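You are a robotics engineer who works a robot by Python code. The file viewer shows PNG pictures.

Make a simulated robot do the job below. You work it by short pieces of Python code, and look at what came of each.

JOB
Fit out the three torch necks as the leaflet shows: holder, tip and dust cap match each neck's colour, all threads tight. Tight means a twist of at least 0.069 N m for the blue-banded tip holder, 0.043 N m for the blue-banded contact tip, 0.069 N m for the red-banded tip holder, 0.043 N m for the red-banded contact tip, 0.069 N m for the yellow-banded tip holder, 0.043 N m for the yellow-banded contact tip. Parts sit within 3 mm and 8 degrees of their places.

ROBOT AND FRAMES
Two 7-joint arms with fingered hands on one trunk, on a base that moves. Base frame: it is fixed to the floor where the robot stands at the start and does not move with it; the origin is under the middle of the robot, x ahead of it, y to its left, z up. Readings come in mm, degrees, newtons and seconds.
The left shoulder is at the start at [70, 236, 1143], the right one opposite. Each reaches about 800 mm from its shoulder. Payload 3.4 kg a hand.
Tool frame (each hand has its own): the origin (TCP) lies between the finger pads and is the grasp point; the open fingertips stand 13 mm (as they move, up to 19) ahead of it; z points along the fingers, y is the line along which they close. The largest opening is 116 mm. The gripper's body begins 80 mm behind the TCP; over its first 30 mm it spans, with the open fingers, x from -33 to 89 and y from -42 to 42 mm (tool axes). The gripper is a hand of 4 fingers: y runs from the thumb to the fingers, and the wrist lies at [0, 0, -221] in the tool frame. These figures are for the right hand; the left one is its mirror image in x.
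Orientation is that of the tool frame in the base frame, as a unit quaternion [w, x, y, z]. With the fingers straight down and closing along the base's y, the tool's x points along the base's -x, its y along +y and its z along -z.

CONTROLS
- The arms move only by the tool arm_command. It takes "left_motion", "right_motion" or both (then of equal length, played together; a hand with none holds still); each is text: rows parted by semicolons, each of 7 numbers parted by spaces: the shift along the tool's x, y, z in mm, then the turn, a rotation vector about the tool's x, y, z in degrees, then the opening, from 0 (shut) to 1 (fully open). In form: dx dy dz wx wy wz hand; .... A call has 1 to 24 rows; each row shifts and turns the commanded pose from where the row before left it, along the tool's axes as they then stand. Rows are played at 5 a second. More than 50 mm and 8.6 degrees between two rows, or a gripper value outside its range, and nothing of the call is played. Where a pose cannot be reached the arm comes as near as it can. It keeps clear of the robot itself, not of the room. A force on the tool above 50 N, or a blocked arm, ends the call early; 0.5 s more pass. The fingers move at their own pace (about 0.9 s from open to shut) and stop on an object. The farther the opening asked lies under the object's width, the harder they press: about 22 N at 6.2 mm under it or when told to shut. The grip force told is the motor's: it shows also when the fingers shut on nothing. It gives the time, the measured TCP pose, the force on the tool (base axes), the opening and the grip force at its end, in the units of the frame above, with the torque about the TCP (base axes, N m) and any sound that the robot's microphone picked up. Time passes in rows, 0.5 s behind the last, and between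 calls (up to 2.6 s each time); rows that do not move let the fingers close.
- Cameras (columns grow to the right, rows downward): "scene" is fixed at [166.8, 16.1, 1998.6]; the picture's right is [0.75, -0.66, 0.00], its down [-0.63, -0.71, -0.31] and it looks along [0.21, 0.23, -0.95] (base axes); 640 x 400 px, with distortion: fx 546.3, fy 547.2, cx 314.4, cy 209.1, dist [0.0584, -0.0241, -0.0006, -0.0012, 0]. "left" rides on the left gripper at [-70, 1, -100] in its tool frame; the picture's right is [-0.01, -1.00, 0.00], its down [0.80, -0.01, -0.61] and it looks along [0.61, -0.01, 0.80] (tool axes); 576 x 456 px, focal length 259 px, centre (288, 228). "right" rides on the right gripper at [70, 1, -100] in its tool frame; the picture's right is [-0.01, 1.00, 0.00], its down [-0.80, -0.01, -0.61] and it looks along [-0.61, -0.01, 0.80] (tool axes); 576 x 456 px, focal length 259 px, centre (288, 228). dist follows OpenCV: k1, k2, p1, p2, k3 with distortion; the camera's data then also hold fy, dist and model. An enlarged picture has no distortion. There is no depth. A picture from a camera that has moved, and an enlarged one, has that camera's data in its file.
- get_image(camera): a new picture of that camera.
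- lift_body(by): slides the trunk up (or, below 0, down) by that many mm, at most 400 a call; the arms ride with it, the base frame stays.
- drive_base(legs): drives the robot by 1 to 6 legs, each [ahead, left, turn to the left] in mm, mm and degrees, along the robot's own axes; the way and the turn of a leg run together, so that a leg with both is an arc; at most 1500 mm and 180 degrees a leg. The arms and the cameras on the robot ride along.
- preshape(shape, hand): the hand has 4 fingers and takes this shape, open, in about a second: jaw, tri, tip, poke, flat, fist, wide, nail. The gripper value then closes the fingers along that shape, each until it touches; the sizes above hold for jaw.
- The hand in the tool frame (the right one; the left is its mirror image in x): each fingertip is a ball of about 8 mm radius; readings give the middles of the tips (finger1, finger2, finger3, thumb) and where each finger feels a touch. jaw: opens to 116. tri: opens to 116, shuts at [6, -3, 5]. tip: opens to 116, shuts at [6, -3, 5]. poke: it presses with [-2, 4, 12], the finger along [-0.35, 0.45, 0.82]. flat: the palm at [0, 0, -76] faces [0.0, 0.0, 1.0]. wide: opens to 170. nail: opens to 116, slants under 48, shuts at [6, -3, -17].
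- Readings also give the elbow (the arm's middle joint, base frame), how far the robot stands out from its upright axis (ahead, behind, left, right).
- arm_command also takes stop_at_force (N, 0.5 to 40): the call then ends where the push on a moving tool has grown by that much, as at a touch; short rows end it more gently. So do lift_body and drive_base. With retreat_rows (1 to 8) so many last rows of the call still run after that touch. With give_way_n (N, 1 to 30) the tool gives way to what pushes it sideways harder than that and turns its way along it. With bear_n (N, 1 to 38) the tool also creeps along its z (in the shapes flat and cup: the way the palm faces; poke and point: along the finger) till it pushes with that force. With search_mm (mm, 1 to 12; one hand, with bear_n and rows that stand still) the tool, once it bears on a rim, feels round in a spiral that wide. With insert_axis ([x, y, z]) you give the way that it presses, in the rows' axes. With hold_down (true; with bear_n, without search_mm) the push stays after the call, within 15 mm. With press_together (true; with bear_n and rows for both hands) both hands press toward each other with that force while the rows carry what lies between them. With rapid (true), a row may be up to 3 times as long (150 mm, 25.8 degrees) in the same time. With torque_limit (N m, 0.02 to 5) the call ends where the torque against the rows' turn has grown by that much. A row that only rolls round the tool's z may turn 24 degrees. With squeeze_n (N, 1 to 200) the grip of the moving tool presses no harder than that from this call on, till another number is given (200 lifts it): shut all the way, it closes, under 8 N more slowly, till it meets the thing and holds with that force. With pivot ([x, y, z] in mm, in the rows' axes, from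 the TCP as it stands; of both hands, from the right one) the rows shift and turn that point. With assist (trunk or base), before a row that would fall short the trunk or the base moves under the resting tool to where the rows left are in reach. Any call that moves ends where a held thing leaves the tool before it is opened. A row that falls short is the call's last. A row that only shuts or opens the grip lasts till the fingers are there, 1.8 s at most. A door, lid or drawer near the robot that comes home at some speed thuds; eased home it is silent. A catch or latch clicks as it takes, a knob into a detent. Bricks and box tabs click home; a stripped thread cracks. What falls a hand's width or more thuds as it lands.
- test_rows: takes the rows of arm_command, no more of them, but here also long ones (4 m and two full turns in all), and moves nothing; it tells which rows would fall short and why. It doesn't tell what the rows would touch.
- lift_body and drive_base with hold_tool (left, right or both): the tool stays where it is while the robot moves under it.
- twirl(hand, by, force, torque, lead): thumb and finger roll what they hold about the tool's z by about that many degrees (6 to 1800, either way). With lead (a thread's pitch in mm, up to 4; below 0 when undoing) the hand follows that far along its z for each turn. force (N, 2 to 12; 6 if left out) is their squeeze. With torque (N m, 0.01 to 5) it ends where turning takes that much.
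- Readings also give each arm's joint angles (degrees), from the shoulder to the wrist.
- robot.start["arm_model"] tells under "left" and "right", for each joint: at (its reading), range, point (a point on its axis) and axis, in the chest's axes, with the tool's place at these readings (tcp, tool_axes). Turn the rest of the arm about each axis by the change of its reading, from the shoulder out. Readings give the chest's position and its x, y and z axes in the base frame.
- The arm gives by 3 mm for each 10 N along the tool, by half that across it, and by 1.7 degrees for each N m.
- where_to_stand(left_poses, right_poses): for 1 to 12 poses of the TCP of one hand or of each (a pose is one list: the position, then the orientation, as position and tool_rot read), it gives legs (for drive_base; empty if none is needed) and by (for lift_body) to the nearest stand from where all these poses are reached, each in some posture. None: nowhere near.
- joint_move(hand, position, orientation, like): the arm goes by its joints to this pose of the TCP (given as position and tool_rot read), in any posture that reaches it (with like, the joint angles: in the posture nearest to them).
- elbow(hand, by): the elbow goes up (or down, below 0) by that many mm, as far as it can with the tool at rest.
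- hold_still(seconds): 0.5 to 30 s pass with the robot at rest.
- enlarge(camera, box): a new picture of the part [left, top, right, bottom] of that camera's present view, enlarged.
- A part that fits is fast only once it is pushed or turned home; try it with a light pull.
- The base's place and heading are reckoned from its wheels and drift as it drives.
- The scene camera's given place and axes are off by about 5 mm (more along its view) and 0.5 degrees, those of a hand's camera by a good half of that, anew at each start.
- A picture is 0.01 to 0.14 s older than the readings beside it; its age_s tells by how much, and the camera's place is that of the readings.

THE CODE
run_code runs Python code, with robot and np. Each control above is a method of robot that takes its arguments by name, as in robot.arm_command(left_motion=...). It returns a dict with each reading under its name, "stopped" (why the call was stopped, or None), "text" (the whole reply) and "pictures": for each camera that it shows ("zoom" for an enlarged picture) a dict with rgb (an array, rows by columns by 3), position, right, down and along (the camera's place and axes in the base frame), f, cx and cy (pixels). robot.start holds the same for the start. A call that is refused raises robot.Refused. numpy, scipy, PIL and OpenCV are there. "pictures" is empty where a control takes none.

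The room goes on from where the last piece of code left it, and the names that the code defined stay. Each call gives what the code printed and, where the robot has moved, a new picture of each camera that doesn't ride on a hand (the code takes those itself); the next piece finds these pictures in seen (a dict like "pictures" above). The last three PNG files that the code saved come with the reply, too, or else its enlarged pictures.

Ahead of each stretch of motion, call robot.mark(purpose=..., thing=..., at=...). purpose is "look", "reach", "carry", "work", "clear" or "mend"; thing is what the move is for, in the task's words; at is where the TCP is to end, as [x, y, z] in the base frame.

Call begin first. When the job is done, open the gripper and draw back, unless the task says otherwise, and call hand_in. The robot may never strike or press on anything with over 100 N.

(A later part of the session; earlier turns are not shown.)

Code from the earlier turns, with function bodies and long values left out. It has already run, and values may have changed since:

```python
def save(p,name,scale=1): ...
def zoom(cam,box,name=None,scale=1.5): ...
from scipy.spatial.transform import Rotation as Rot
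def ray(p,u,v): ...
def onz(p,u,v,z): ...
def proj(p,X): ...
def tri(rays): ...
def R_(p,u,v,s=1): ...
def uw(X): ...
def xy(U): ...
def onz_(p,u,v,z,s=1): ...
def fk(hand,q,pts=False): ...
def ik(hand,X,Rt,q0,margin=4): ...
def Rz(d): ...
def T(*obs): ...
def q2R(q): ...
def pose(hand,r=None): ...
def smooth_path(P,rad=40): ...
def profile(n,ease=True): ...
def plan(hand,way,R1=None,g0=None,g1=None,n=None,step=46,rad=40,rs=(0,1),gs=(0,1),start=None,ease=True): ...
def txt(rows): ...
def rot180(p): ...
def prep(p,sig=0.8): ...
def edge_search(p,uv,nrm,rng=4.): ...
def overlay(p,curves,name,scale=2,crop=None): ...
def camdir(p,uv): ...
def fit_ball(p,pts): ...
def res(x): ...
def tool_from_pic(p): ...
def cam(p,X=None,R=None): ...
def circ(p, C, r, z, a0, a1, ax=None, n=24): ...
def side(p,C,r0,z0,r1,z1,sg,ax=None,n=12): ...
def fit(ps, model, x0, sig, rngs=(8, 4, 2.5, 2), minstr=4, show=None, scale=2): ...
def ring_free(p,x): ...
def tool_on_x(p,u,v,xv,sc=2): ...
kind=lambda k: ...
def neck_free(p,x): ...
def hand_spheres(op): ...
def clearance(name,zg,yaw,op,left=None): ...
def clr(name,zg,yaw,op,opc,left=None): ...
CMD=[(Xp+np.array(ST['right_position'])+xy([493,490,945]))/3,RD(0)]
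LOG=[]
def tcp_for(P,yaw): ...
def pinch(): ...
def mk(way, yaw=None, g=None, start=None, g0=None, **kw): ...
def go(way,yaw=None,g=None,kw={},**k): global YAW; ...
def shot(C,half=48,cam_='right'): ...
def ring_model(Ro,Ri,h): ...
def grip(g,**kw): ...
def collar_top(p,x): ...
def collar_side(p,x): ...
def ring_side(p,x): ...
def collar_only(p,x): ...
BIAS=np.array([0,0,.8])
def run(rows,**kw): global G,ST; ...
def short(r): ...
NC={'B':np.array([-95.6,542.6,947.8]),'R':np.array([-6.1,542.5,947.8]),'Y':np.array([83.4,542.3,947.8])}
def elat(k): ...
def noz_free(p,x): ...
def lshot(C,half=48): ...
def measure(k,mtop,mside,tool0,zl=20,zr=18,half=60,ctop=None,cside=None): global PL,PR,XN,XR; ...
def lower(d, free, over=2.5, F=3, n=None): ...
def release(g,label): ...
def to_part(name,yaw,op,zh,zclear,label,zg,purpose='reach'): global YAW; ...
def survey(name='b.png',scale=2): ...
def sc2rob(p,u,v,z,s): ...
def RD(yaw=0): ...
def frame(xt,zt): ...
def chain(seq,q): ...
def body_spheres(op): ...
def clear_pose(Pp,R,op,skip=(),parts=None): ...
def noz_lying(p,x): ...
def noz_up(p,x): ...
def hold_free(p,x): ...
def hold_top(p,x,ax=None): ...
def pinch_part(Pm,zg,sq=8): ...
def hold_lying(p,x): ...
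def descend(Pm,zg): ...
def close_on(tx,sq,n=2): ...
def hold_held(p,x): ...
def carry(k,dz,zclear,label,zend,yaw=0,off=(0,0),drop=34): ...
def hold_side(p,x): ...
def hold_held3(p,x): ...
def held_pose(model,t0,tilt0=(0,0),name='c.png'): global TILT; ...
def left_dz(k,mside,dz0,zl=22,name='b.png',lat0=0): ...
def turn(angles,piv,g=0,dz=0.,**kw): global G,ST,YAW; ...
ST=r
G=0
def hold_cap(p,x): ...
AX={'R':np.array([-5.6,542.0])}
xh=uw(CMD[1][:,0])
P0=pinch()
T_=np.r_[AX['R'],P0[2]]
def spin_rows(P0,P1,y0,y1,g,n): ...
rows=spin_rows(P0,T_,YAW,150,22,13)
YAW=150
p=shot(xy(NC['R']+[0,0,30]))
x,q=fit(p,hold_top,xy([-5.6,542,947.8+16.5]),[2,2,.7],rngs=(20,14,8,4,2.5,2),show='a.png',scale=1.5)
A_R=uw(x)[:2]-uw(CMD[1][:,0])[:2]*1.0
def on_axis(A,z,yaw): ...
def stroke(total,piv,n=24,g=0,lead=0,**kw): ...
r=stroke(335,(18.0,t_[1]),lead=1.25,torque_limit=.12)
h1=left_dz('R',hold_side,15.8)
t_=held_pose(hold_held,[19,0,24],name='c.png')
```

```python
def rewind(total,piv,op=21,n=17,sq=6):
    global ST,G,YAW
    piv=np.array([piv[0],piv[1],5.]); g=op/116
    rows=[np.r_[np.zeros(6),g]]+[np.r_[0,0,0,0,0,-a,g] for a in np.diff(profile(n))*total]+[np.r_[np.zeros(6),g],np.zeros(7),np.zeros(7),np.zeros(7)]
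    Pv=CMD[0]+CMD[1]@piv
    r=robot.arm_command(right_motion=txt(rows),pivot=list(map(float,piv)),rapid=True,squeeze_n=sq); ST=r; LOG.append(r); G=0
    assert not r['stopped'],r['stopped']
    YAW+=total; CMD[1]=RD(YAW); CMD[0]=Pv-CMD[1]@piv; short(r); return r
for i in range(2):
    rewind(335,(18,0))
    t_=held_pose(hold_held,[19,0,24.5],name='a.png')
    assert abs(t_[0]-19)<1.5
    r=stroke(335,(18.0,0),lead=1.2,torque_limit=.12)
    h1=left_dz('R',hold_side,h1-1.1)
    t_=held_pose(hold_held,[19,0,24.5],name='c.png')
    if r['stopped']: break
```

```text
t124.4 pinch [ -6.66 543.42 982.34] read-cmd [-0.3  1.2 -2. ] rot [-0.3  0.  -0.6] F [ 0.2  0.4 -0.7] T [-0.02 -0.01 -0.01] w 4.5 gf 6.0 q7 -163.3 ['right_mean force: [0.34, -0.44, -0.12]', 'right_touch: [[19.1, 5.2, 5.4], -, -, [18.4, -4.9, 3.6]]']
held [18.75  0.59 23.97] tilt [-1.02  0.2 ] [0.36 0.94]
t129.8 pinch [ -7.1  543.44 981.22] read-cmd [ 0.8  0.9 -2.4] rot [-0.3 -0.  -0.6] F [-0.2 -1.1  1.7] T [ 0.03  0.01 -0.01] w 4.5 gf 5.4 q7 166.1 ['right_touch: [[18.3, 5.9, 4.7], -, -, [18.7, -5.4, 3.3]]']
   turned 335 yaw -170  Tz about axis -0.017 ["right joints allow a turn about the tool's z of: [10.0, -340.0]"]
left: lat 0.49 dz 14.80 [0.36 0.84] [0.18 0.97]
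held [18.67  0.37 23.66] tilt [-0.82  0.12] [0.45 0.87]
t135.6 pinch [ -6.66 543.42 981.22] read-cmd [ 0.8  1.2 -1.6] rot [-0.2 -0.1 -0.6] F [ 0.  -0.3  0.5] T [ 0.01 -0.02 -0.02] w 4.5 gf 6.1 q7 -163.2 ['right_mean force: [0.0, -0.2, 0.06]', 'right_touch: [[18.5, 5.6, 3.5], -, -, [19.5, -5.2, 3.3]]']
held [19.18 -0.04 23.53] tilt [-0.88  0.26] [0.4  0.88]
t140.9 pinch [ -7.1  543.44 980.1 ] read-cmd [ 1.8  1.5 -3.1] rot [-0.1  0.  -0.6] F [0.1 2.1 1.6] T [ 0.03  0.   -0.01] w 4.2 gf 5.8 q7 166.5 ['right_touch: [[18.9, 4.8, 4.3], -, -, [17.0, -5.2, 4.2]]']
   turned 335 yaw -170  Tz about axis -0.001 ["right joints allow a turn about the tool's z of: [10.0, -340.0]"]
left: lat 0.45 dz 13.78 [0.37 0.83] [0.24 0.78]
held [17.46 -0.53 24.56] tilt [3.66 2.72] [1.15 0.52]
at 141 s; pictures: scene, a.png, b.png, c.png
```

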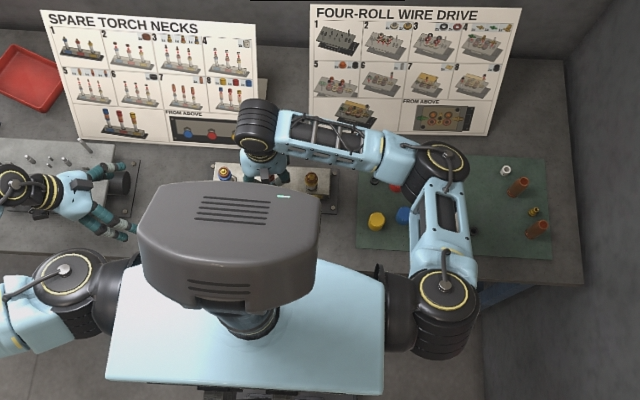

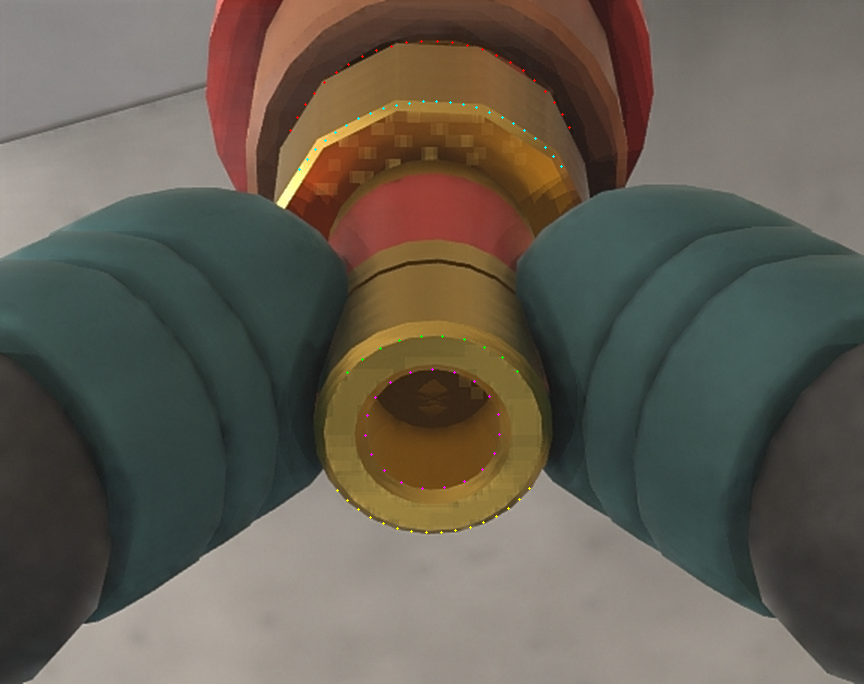

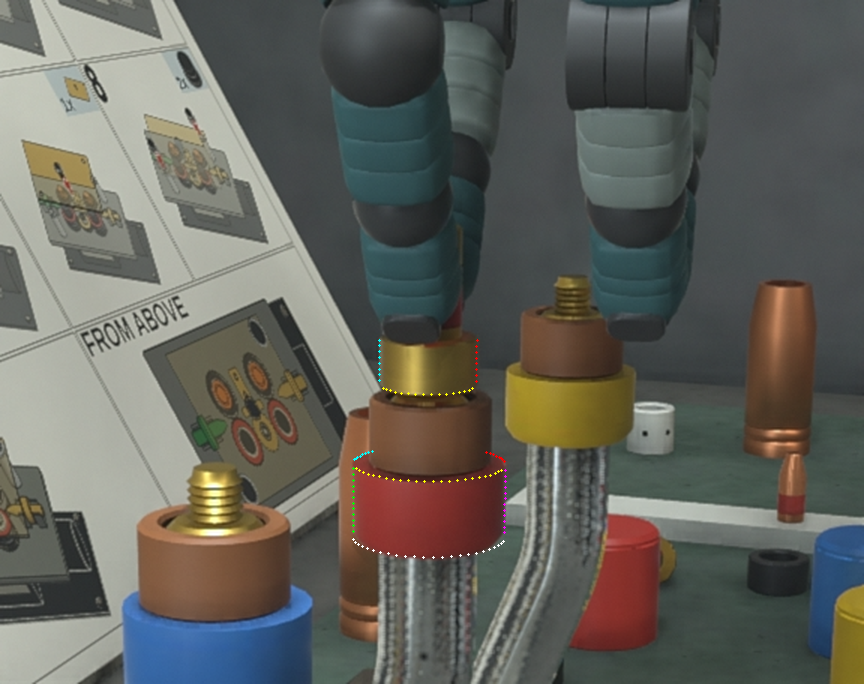

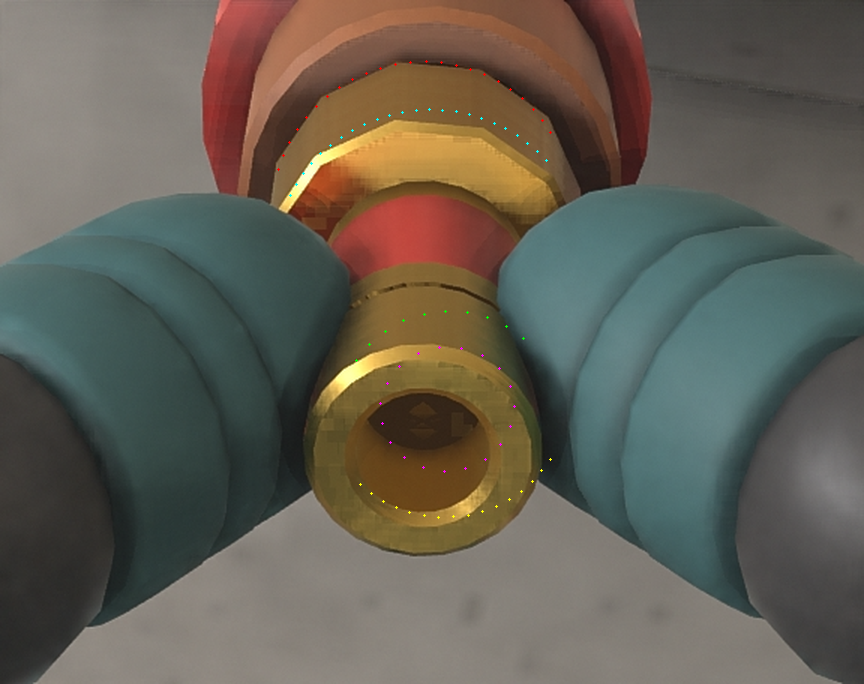

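```python
def held3(model,t0,name='c.png',rngs=(25,14,8,4,2.5,2)):
    p=shot(xy(pinch())); best=None
    for dx in (0,-1.5,1.5):
        x,q=fit(p,model,CMD[0]+CMD[1]@(np.array(t0,float)+[dx,0,0]),[2,2,1.2],rngs=rngs[1:])
        sc_=q[1]/(q[0]+.3)
        if best is None or sc_>best[0]: best=(sc_,x,q)
    _,x,q=best
    if name: overlay(p,[proj(p,c_) for c_ in model(p,x)],name,1.5)
    t=CMD[1].T@(x-CMD[0]); print('held',t,q); return t
def rewind(t_,zg,y1=165,op=21,n=17,sq=6):
    global YAW
    C=uw(CMD[0]+CMD[1]@t_); A=C[:2]-uw(CMD[1][:,0])[:2]*1.0; z1=C[2]+zg
    P0=pinch(); y0=YAW; g=op/116; rows=[np.r_[np.zeros(6),g]]; Xp,Rp=CMD
    e0=P0-on_axis(A,z1,y0)
    for t in profile(n)[1:]:
        y=y0+(y1-y0)*t; X=tcp_for(on_axis(A,z1,y)+e0*max(0,1-3*t),y); R=RD(y)
        rows.append(np.r_[Rp.T@(X-Xp),np.degrees(Rot.from_matrix(Rp.T@R).as_rotvec()),g]); Xp,Rp=X,R
    rows+=[np.r_[np.zeros(6),g],np.zeros(7),np.zeros(7),np.zeros(7)]
    r=run(rows,rapid=True,squeeze_n=sq); assert not r['stopped']; YAW=y1; return r
t_=held3(hold_held,[18,-.5,23.3])
rewind(t_,20)
t_=held3(hold_held,[19,0,25],'a.png')
assert abs(t_[0]-19)<1.5
r=stroke(335,(t_[0]-1,t_[1]),lead=1.2,torque_limit=.12)
h1=left_dz('R',hold_side,h1-1.1)
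t_=held3(hold_held,[19,0,24.5])
```

```text
held [18.49 -0.4  21.97] [0.83 0.94]
t146.8 pinch [ -6.96 542.85 983.13] read-cmd [-0.6  0.8 -2.1] rot [-0.3 -0.1 -0.6] F [-0.8 -0.6 -0.7] T [-0.01  0.    0.  ] w 3.3 gf 6.0 q7 -162.9 ['right_mean force: [-0.12, -0.19, 0.18]', 'right_touch: [[19.4, 6.5, 5.0], -, -, [18.5, -5.3, 4.5]]']
held [20.14  0.65 24.17] [0.85 0.93]
t152.2 pinch [ -6.91 542.57 982.01] read-cmd [-0.5  0.8 -2.4] rot [-0.3  0.2 -1. ] F [-0.7 -0.3  2.1] T [ 0.04 -0.06  0.08] w 2.7 gf 6.7 q7 167.0 ['right_touch: [[17.2, 5.8, 6.2], -, -, [18.6, -4.6, 4.9]]']
   turned 335 yaw -170  Tz about axis 0.066 ["right joints allow a turn about the tool's z of: [10.0, -340.0]"]
left: lat 0.30 dz 12.66 [0.34 0.82] [0.16 0.84]
held [19.88  0.42 24.81] [0.82 0.91]
at 152 s; pictures: scene, a.png, b.png, c.png
```

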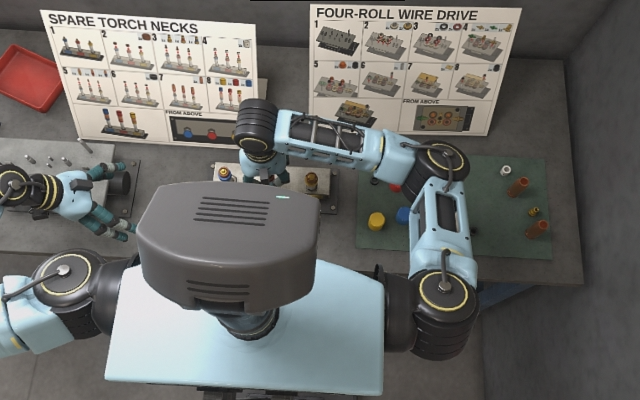

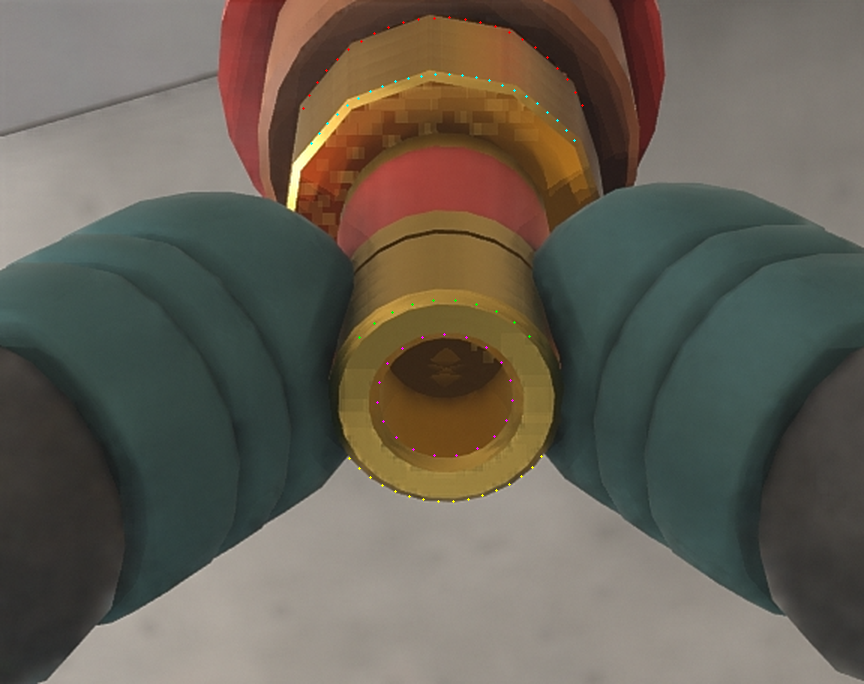

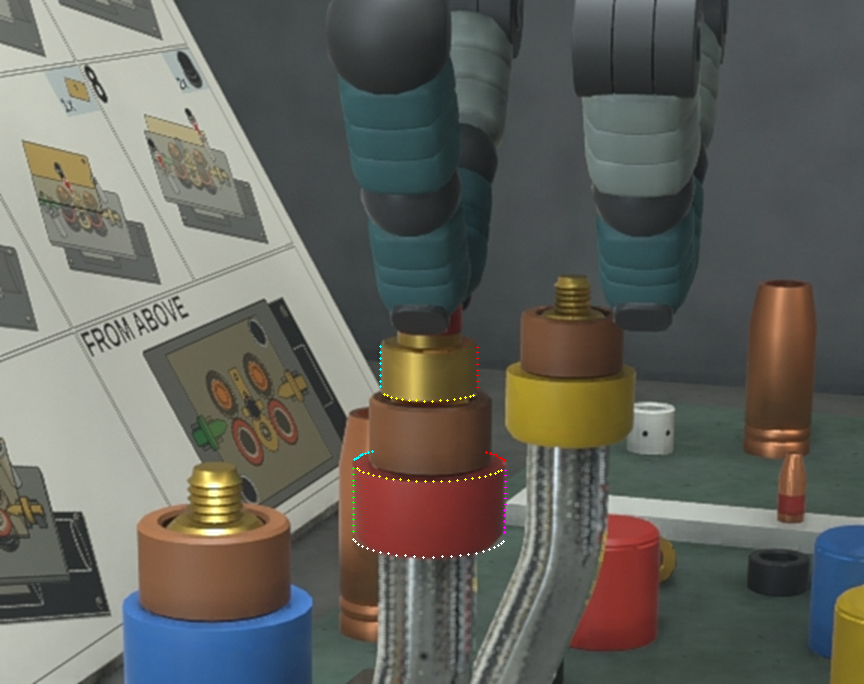

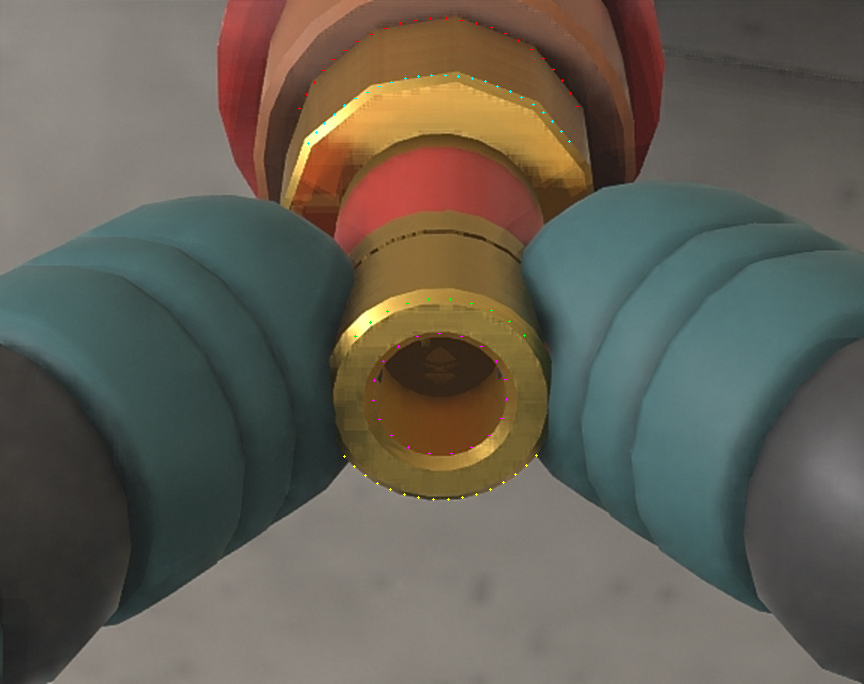

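```python
def tz_axis(r,piv=(19,0)):
    F=np.array(r.get('right_mean force',r['right_force'])); Tq=np.array(r['right_ft_torque']); return Tq[2]-np.cross(CMD[1]@np.r_[piv,5]/1000,F)[2]
r=robot.hold_still(seconds=.5); print(r['right_ft_torque'],r['right_mean force'],round(tz_axis(r),3),[k for k in r if 'mean' in k])
rewind(t_,20,y1=-80,n=6,sq=12)
t_=held3(hold_held,[19,0,25],'a.png')
assert abs(t_[0]-19)<1.5
r=turn([2.5]*22,(t_[0]-1,t_[1]),torque_limit=.095); print(r['right_fingertips'],r['stopped'])
for i in range(2):
    r=robot.hold_still(seconds=.5); print(r['right_ft_torque'],r['right_mean force'],round(tz_axis(r),3))
h1=left_dz('R',hold_side,12.5)
t_=held3(hold_held,[19,0,24.5])
```

```text
[0.04, -0.03, 0.04] [-0.96, -0.13, 2.65] 0.026 ['left_mean force', 'right_mean force']
t156.8 pinch [ -7.46 542.35 982.2 ] read-cmd [ 1.1  0.6 -4.2] rot [-0.1 -0.1 -1. ] F [ 0.1 -0.3  0.7] T [-0.01 -0.01  0.03] w 5.2 gf 12.1 q7 75.7 ['right_mean force: [0.07, -0.02, -0.03]', 'right_touch: [[18.2, 6.2, 5.1], -, -, [19.2, -5.0, 4.7]]']
held [19.25  0.27 23.76] [0.66 0.79]
t161.8 pinch [ -7.49 543.09 982.2 ] read-cmd [-0.4 -0.3 -3.5] rot [ 0.  -0.1 -0.6] F [-0.4 -1.1  0.6] T [0.01 0.02 0.01] w 4.8 gf 11.9 q7 132.0 ['right_touch: [[18.0, 6.2, 5.0], -, -, [17.3, -5.0, 5.0]]']
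   turned 55 yaw -135  Tz about axis -0.008 ["right joints allow a turn about the tool's z of: [50.0, -300.0]"]
[[19.3, 10.1, 4.0], [-19.0, 5.7, 4.2], [-18.8, -5.1, 4.3], [19.1, -10.4, 3.5]] None
[0.01, 0.0, 0.01] [-0.62, 0.06, 1.86] -0.002
[0.05, 0.02, 0.04] [-0.51, -0.32, 1.54] 0.03
left: lat 0.37 dz 12.51 [0.46 0.81] [0.16 0.75]
held [18.88  0.2  24.14] [0.82 0.81]
at 163 s; pictures: scene, a.png, b.png, c.png
```

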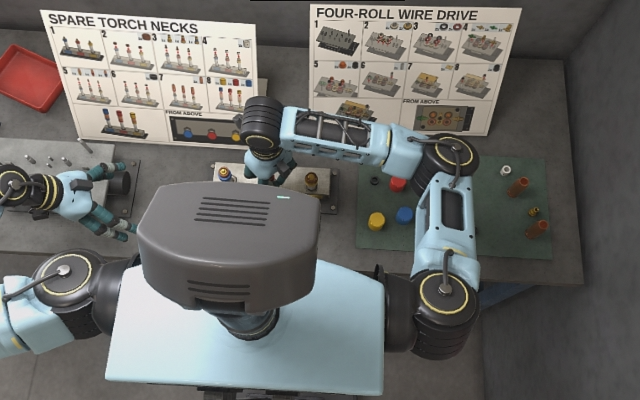

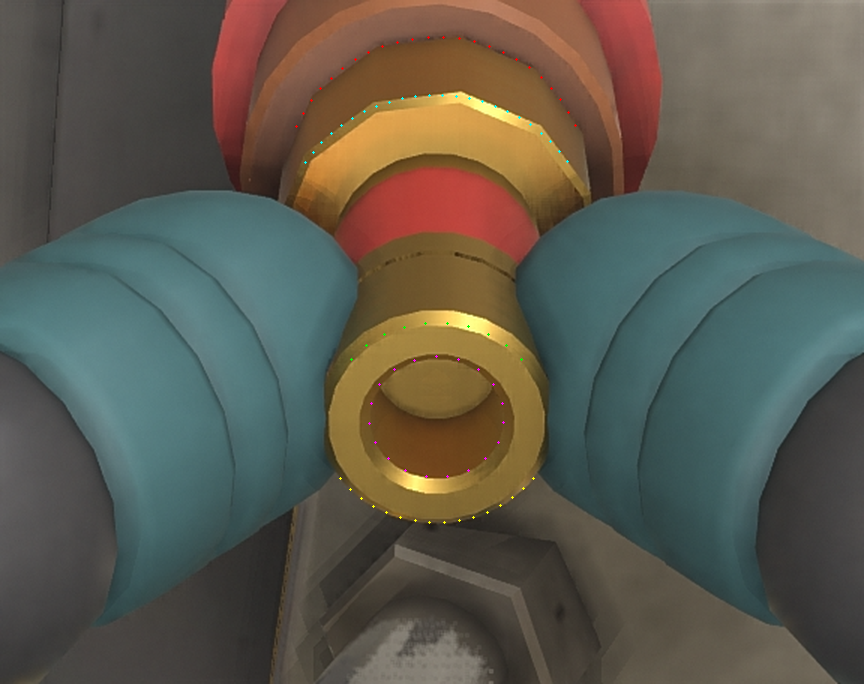

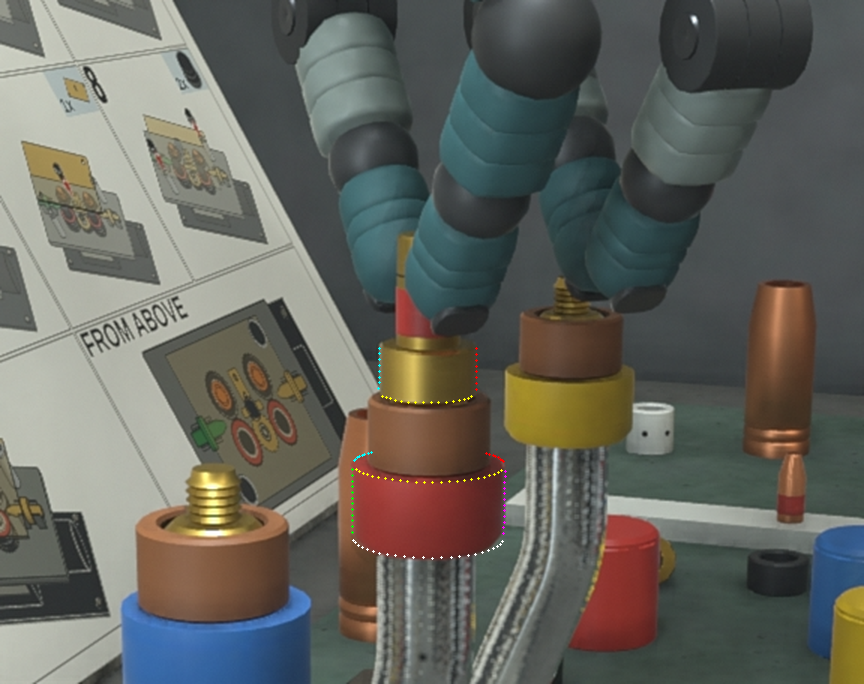

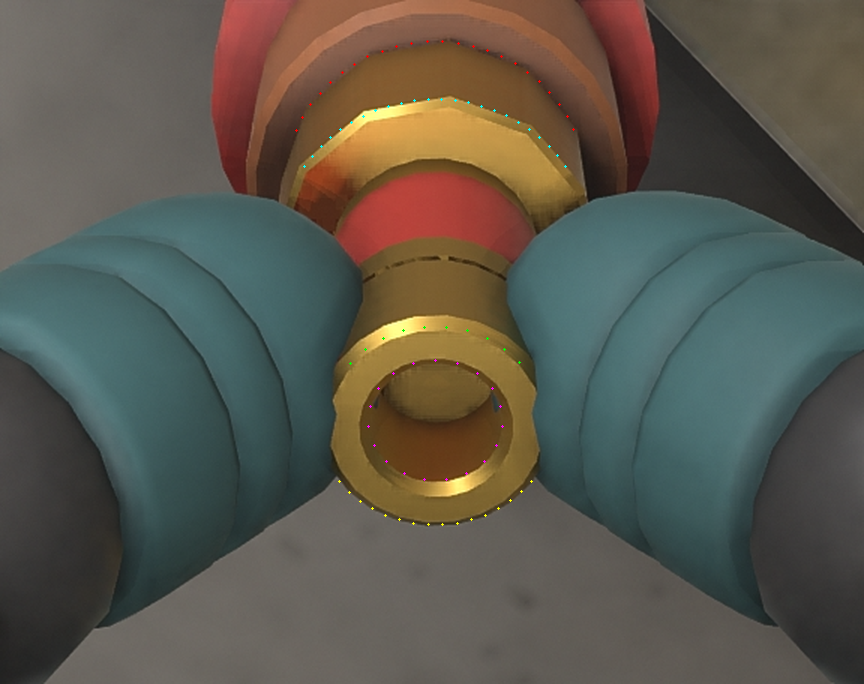

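```python
r=turn([3]*12,(t_[0]-1,t_[1]),torque_limit=.095); print(r['right_fingertips'],r['stopped'])
h1=left_dz('R',hold_side,12.4)
t_=held3(hold_held,[19,0,24.5])
```

```text
t165.9 pinch [ -6.93 543.52 982.2 ] read-cmd [-1.3  0.4 -3. ] rot [-0.2 -0.3 -0.8] F [-0.8 -0.1  0.7] T [0.03 0.   0.02] w 4.7 gf 11.9 q7 167.8 ['right_touch: [[17.2, 6.5, 5.5], -, -, [18.3, -4.9, 4.8]]']
   turned 36 yaw -171  Tz about axis 0.005 ["right joints allow a turn about the tool's z of: [10.0, -340.0]"]
[[19.3, 10.1, 4.0], [-19.0, 5.7, 4.2], [-18.8, -5.1, 4.3], [19.1, -10.4, 3.5]] None
left: lat 0.29 dz 12.38 [0.36 0.85] [0.2  0.81]
held [18.88  0.29 24.28] [0.69 0.88]
at 166 s; pictures: scene, b.png, c.png
```

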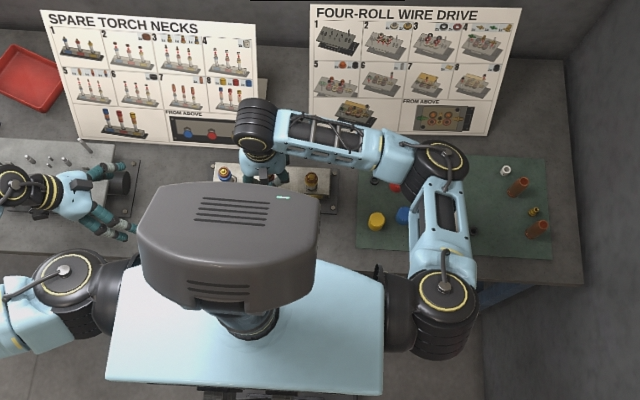

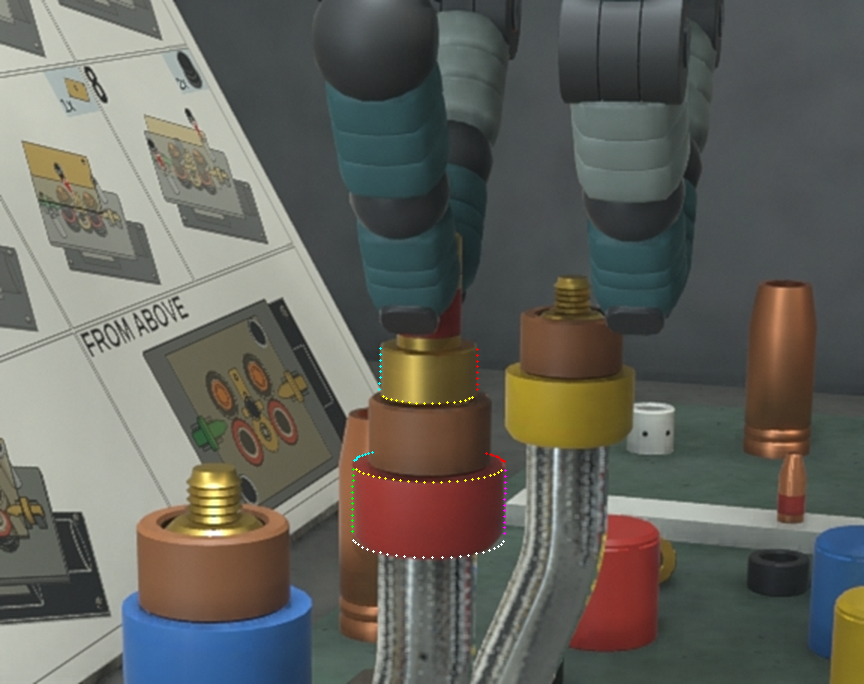

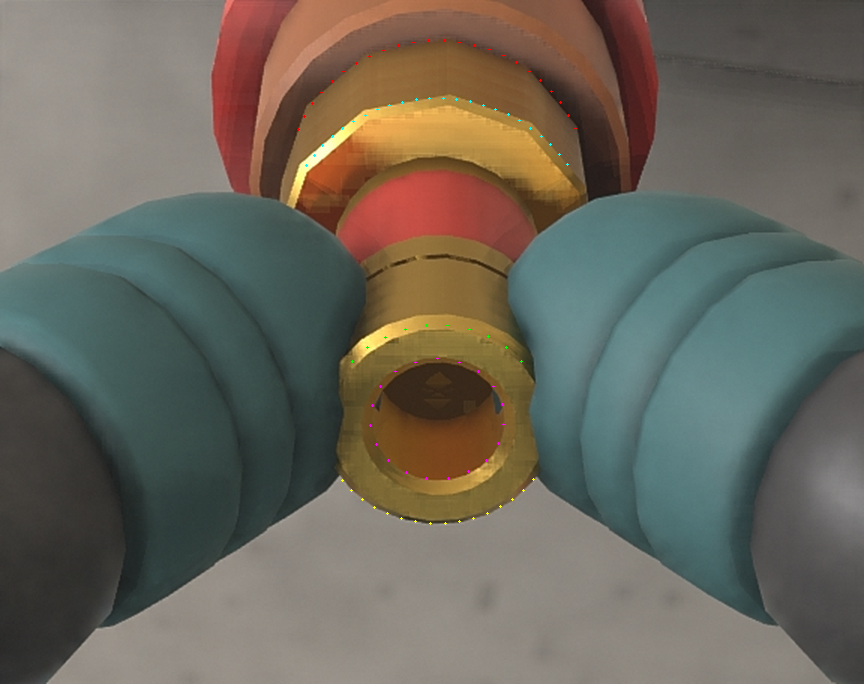

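```python
rewind(t_,20,y1=30,n=11,sq=12)
t_=held3(hold_held,[19,0,24.5],'a.png')
assert abs(t_[0]-19)<1.5
r=turn([5]*24,(t_[0]-1,t_[1]),dz=1.2,torque_limit=.095); print(r['right_fingertips'],r['stopped'])
h1=left_dz('R',hold_side,12.1)
t_=held3(hold_held,[19,0,24.5])
```

```text
t171.0 pinch [ -5.96 541.59 982.92] read-cmd [ 0.   1.7 -3.8] rot [-0.1 -0.1 -0.7] F [ 0.1 -1.1  0.9] T [0.   0.04 0.01] w 4.7 gf 11.7 q7 -35.0 ['right_mean force: [-0.23, -0.16, -0.04]', 'right_touch: [[19.0, 6.5, 4.9], -, -, [17.0, -4.7, 4.6]]']
held [18.91  0.79 24.7 ] [0.61 0.78]
t176.7 pinch [ -8.28 541.36 982.52] read-cmd [-3.7  1.7 -4.2] rot [-0.3  0.  -0.8] F [-11.    0.8  -0.2] T [-0.01  0.01 -0.02] w 4.4 gf 11.9 q7 85.9 ['right_touch: [[15.2, 4.4, 3.8], -, -, [16.2, -4.1, 2.5]]']
   turned 120 yaw -90  Tz about axis -0.015 ["right joints allow a turn about the tool's z of: [90.0, -260.0]"]
[[19.2, 9.4, 3.1], [-18.8, 6.3, 4.3], [-18.8, -5.1, 4.3], [19.0, -8.5, 2.9]] None
left: lat 0.06 dz 12.20 [0.4  0.82] [0.15 0.81]
held [16.58  0.57 24.56] [0.9 0.4]
at 177 s; pictures: scene, a.png, b.png, c.png
```

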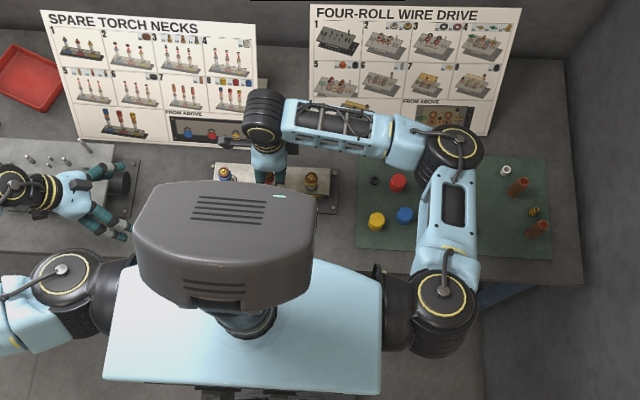

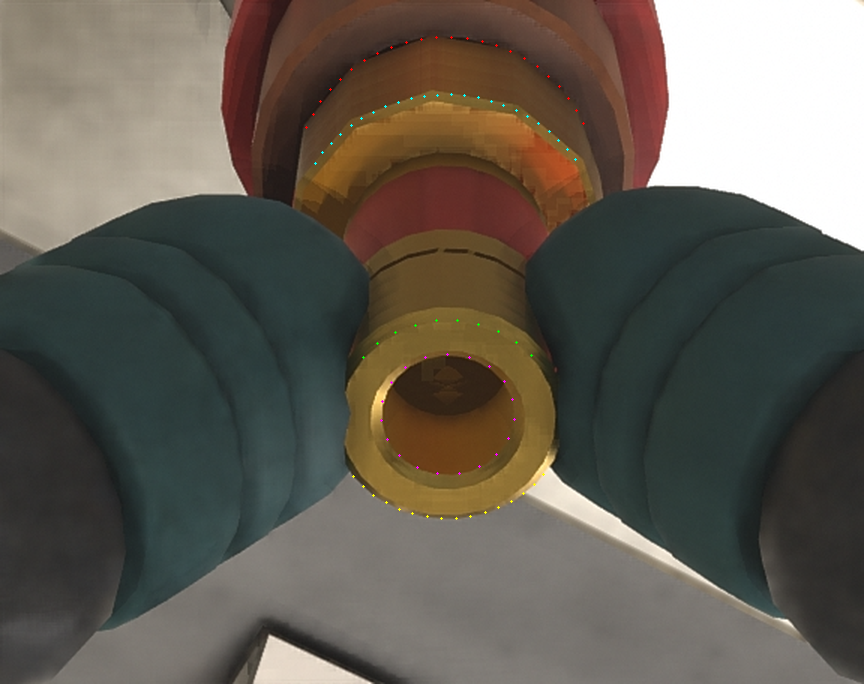

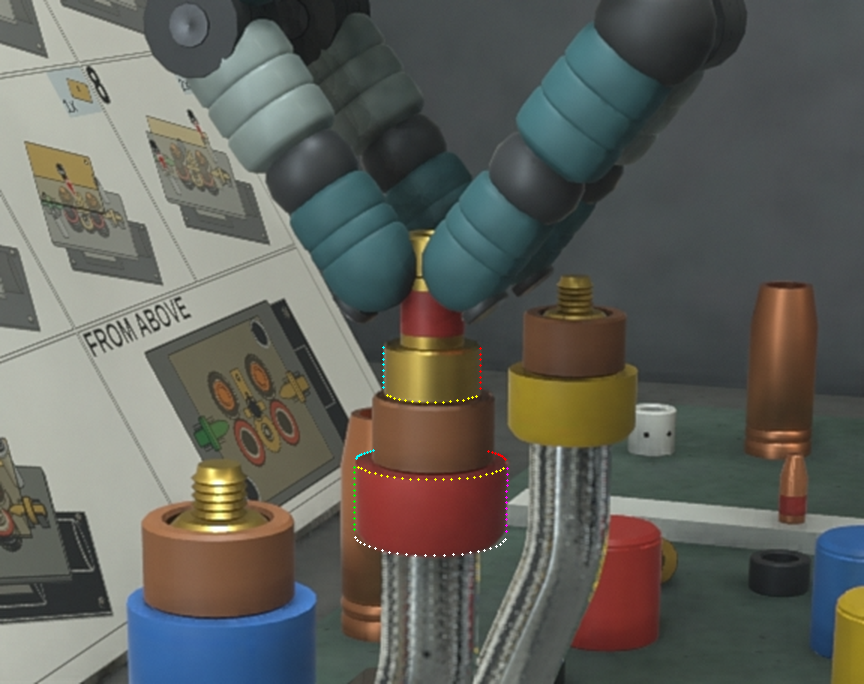

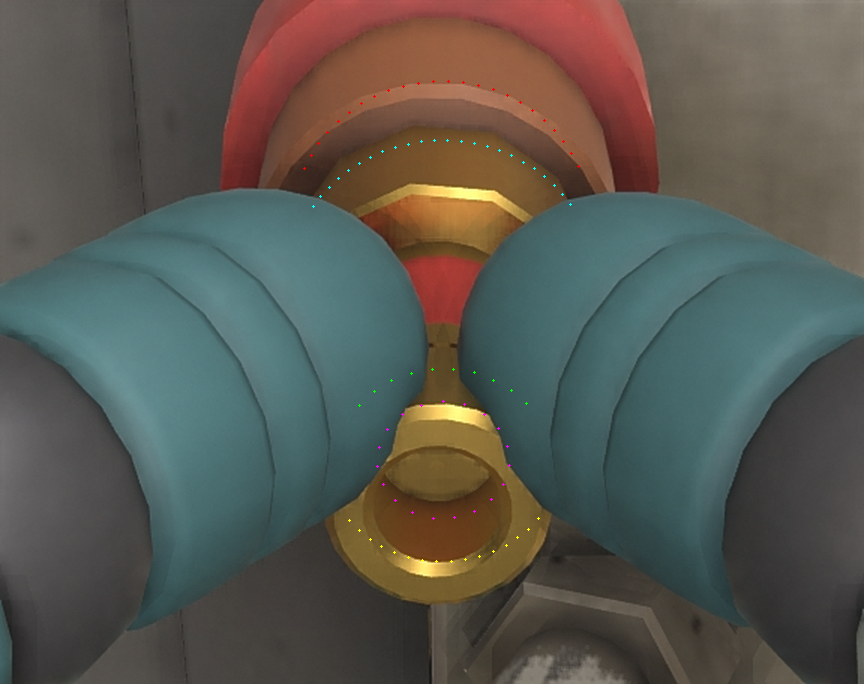

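```python
r=grip(19)
t_=held3(hold_top,[18.3,.5,24.5],'a.png')
def face_phase(p,C,z=8.4,R0=8.2):
    # turn of the twelve-sided base, seen on its upper rim (degrees, modulo 30, world yaw)
    A=np.linspace(-58,58,117); best=[]
    pts=circ(p,C,R0,z,-58,58,n=117); out=circ(p,C,R0+.1,z,-58,58,n=117)
    uv=proj(p,pts); nr=proj(p,out)-uv; sc_=np.linalg.norm(nr,axis=1,keepdims=True)/.1; nr/=np.linalg.norm(nr,axis=1,keepdims=True)
    t,s_=edge_search(p,uv,nr,7); t=t/sc_[:,0]; t-=np.polyval(np.polyfit(A,t,3),A)
    w=uw((pts-C).T); ang=np.degrees(np.arctan2(w[1],w[0]))
    c_=(np.clip(t,-.25,.25)*np.exp(1j*np.radians(12*ang))).mean(); return np.degrees(np.angle(c_))/12%30,abs(c_)
p=shot(xy(pinch())); print(face_phase(p,CMD[0]+CMD[1]@t_))
h1=left_dz('R',hold_side,12.1)
```

```text
t178.4 pinch [ -8.28 541.36 982.52] read-cmd [-3.4  1.5 -4.3] rot [-0.4 -0.  -0.8] F [-0.4 -0.3  0.3] T [0.   0.01 0.01] w 19.6 gf 0.1 q7 85.9 ['right_mean force: [-2.13, 2.65, -0.43]']
held [17.72  0.32 24.81] [1.07 0.46]
(np.float64(21.54710410649266), np.float64(0.05058192039038348))
left: lat 0.24 dz 11.47 [0.39 0.77] [0.19 0.84]
at 178 s; pictures: scene, a.png, b.png
```

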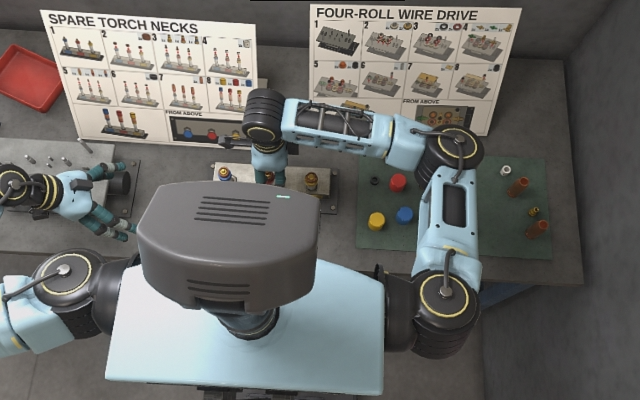

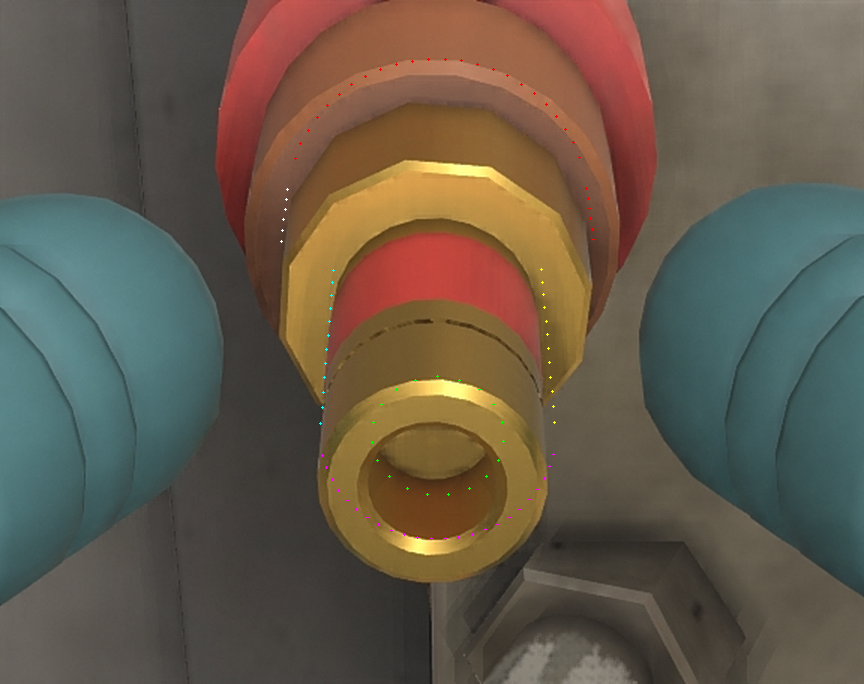

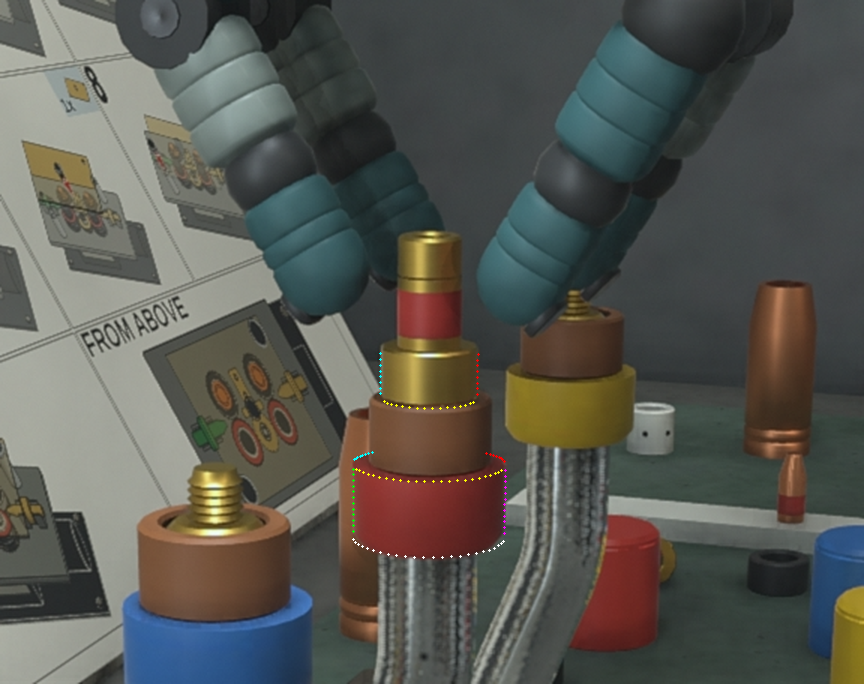

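```python
def anchor(gain=1.):
    Xr,Rr=pose('right'); Xp,Rp=tool_from_pic(robot.get_image(camera='right')['pictures']['right'])
    Xm=((Xr-BIAS)+(Xp+[0,0,.3]))/2; Rm=Rot.from_matrix([Rr,Rp]).mean().as_matrix()
    CMD[0]=CMD[0]+gain*(Xm-CMD[0]); CMD[1]=Rot.from_rotvec(gain*Rot.from_matrix(Rm@CMD[1].T).as_rotvec()).as_matrix()@CMD[1]
def held3(model,t0,name='c.png',dxs=(0,-1.5,1.5,-3,3,-4.5),dys=(0,),half=48):
    global PH
    p=shot(CMD[0]+CMD[1]@(np.array(t0,float)*[1,1,.5]),half=half); best=None; PH=p
    for dx in dxs:
      for dy in dys:
        x,q=fit(p,model,CMD[0]+CMD[1]@(np.array(t0,float)+[dx,dy,0]),[2,2,1.2],rngs=(14,8,4,2.5,2))
        sc_=q[1]**2/(q[0]+.4)
        if best is None or sc_>best[0]: best=(sc_,x,q)
    _,x,q=best
    if name: overlay(p,[proj(p,c_) for c_ in model(p,x)],name,1.5)
    t=CMD[1].T@(x-CMD[0]); print('held',t,q); return t
anchor(); print(pinch())
t_=held3(hold_top,[17,.3,24.5],'a.png')
C=uw(CMD[0]+CMD[1]@t_); print(C, face_phase(PH,xy(C)))
assert 14<t_[0]<17.5
rows=mk([np.r_[C[:2],C[2]+17.5]],-75,n=3)+[np.r_[np.zeros(6),G/116]]
run(rows); YAW=-75
t_=held3(hold_top,[19,0,22.5],'c.png'); print(face_phase(PH,CMD[0]+CMD[1]@t_))
```

```text
[-10.98 542.96 977.82]
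held [15.35  0.19 24.86] [0.4  0.86]
[ -7.27 542.97 957.97] (np.float64(7.699879477704568), np.float64(0.037047052531414555))
t179.5 pinch [ -7.27 542.97 975.47] read-cmd [ 3.6 -0.4  0.2] rot [ 0.4  0.1 -0.3] F [-0.4 -0.2 -0.5] T [-0.03  0.01  0.03] w 19.4 gf 0.2 q7 70.0 []
held [22.16  1.11 23.02] [0.79 0.81]
(np.float64(9.769224215448011), np.float64(0.02927027902271685))
at 179 s; pictures: scene, a.png, c.png
```

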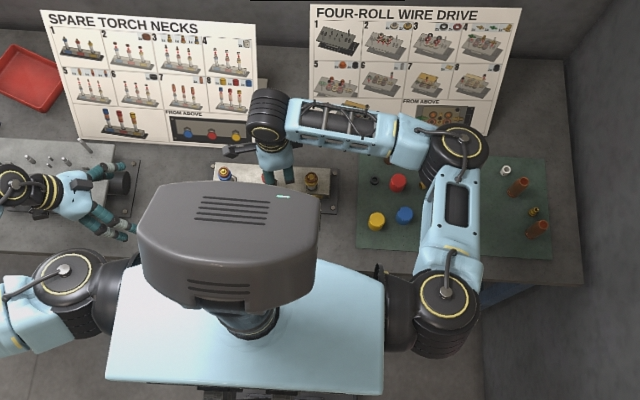

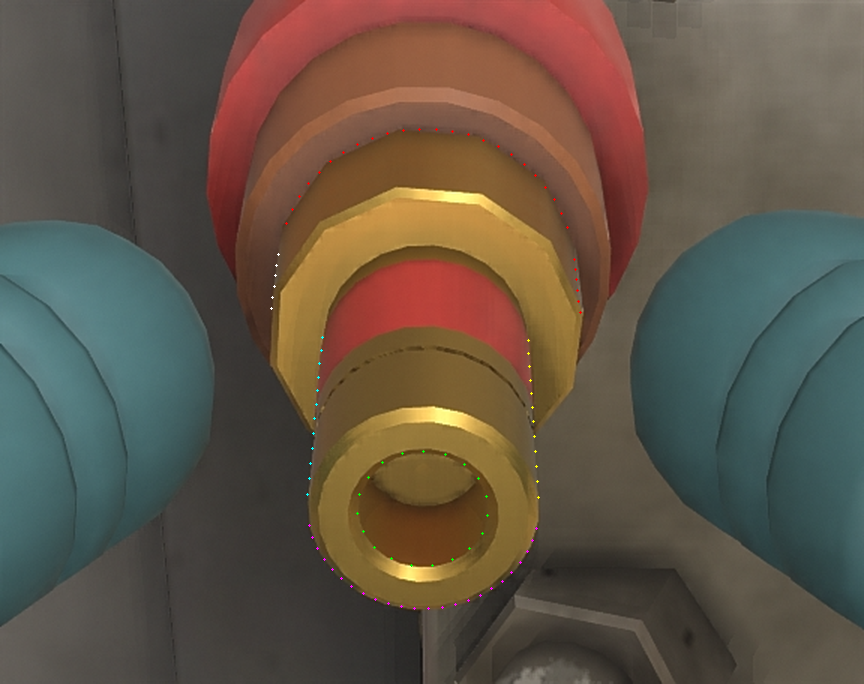

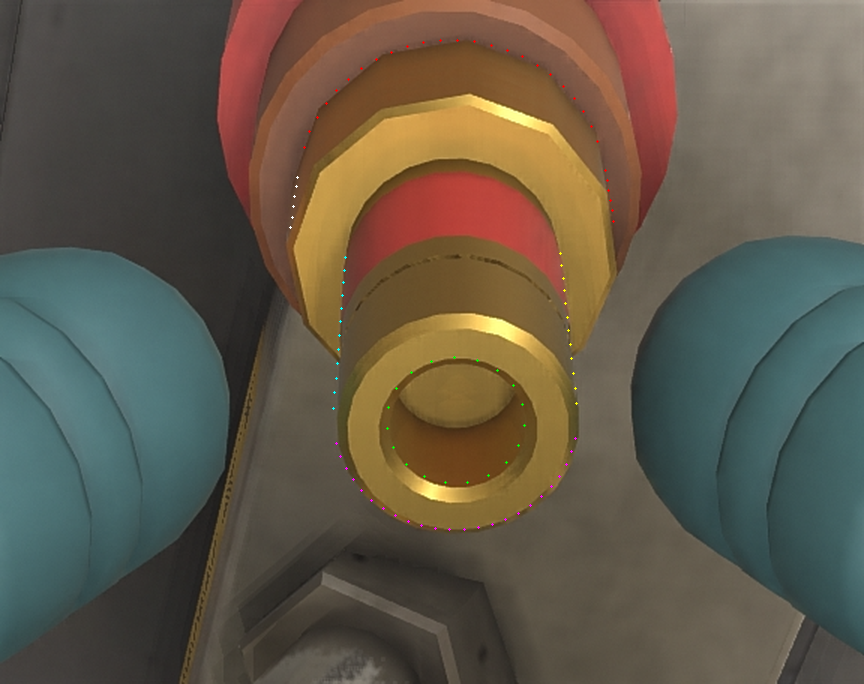

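```python
def recentre(t_,zg,yaw,n=3):
    global YAW
    C=uw(CMD[0]+CMD[1]@t_); A=C[:2]-uw(CMD[1][:,0])[:2]*1.0
    run(mk([on_axis(A,C[2]+zg,yaw)],yaw,n=n)+[np.r_[np.zeros(6),G/116]]); YAW=yaw
recentre(t_,17.5,-58)
t_=held3(hold_top,[19,0,22.5],'c.png'); print(face_phase(PH,CMD[0]+CMD[1]@t_))
```

```text
Traceback (most recent call last):
  File "code69", line 6, in <module>
    recentre(t_,17.5,-58)
    ~~~~~~~~^^^^^^^^^^^^^
  File "code69", line 5, in recentre
    run(mk([on_axis(A,C[2]+zg,yaw)],yaw,n=n)+[np.r_[np.zeros(6),G/116]]); YAW=yaw
    ~~~^^^^^^^^^^^^^^^^^^^^^^^^^^^^^^^^^^^^^^^^^^^^^^^^^^^^^^^^^^^^^^^^^
  File "code31", line 6, in run
    r=robot.arm_command(right_motion=txt(rows),**kw); ST=r; LOG.append(r)
Refused: row 2 steps farther than a row can; nothing moved
at 179 s; pictures: scene
```

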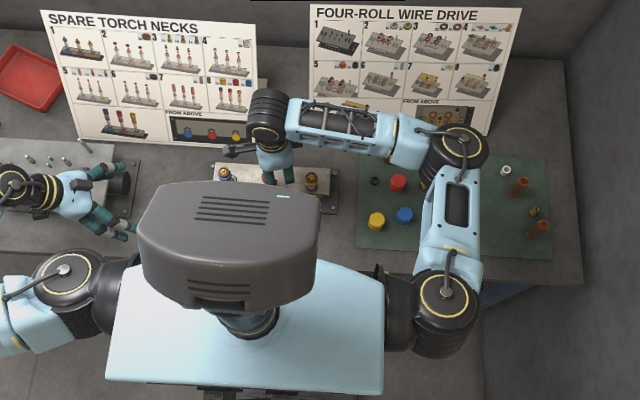

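```python
recentre(t_,17.5,-58,n=4)
t_=held3(hold_top,[19,0,22.5],'c.png'); print(face_phase(PH,CMD[0]+CMD[1]@t_))
```

```text
t180.7 pinch [-10.49 542.96 974.95] read-cmd [ 3.4 -0.8  1.8] rot [ 0.1  0.4 -0.1] F [-0.1 -0.4 -0.4] T [ 0.01  0.   -0.03] w 19.4 gf 0.1 q7 52.2 []
held [18.27 -0.01 22.52] [0.55 0.8 ]
(np.float64(9.703217260813817), np.float64(0.060521295639066705))
at 181 s; pictures: scene, c.png
```

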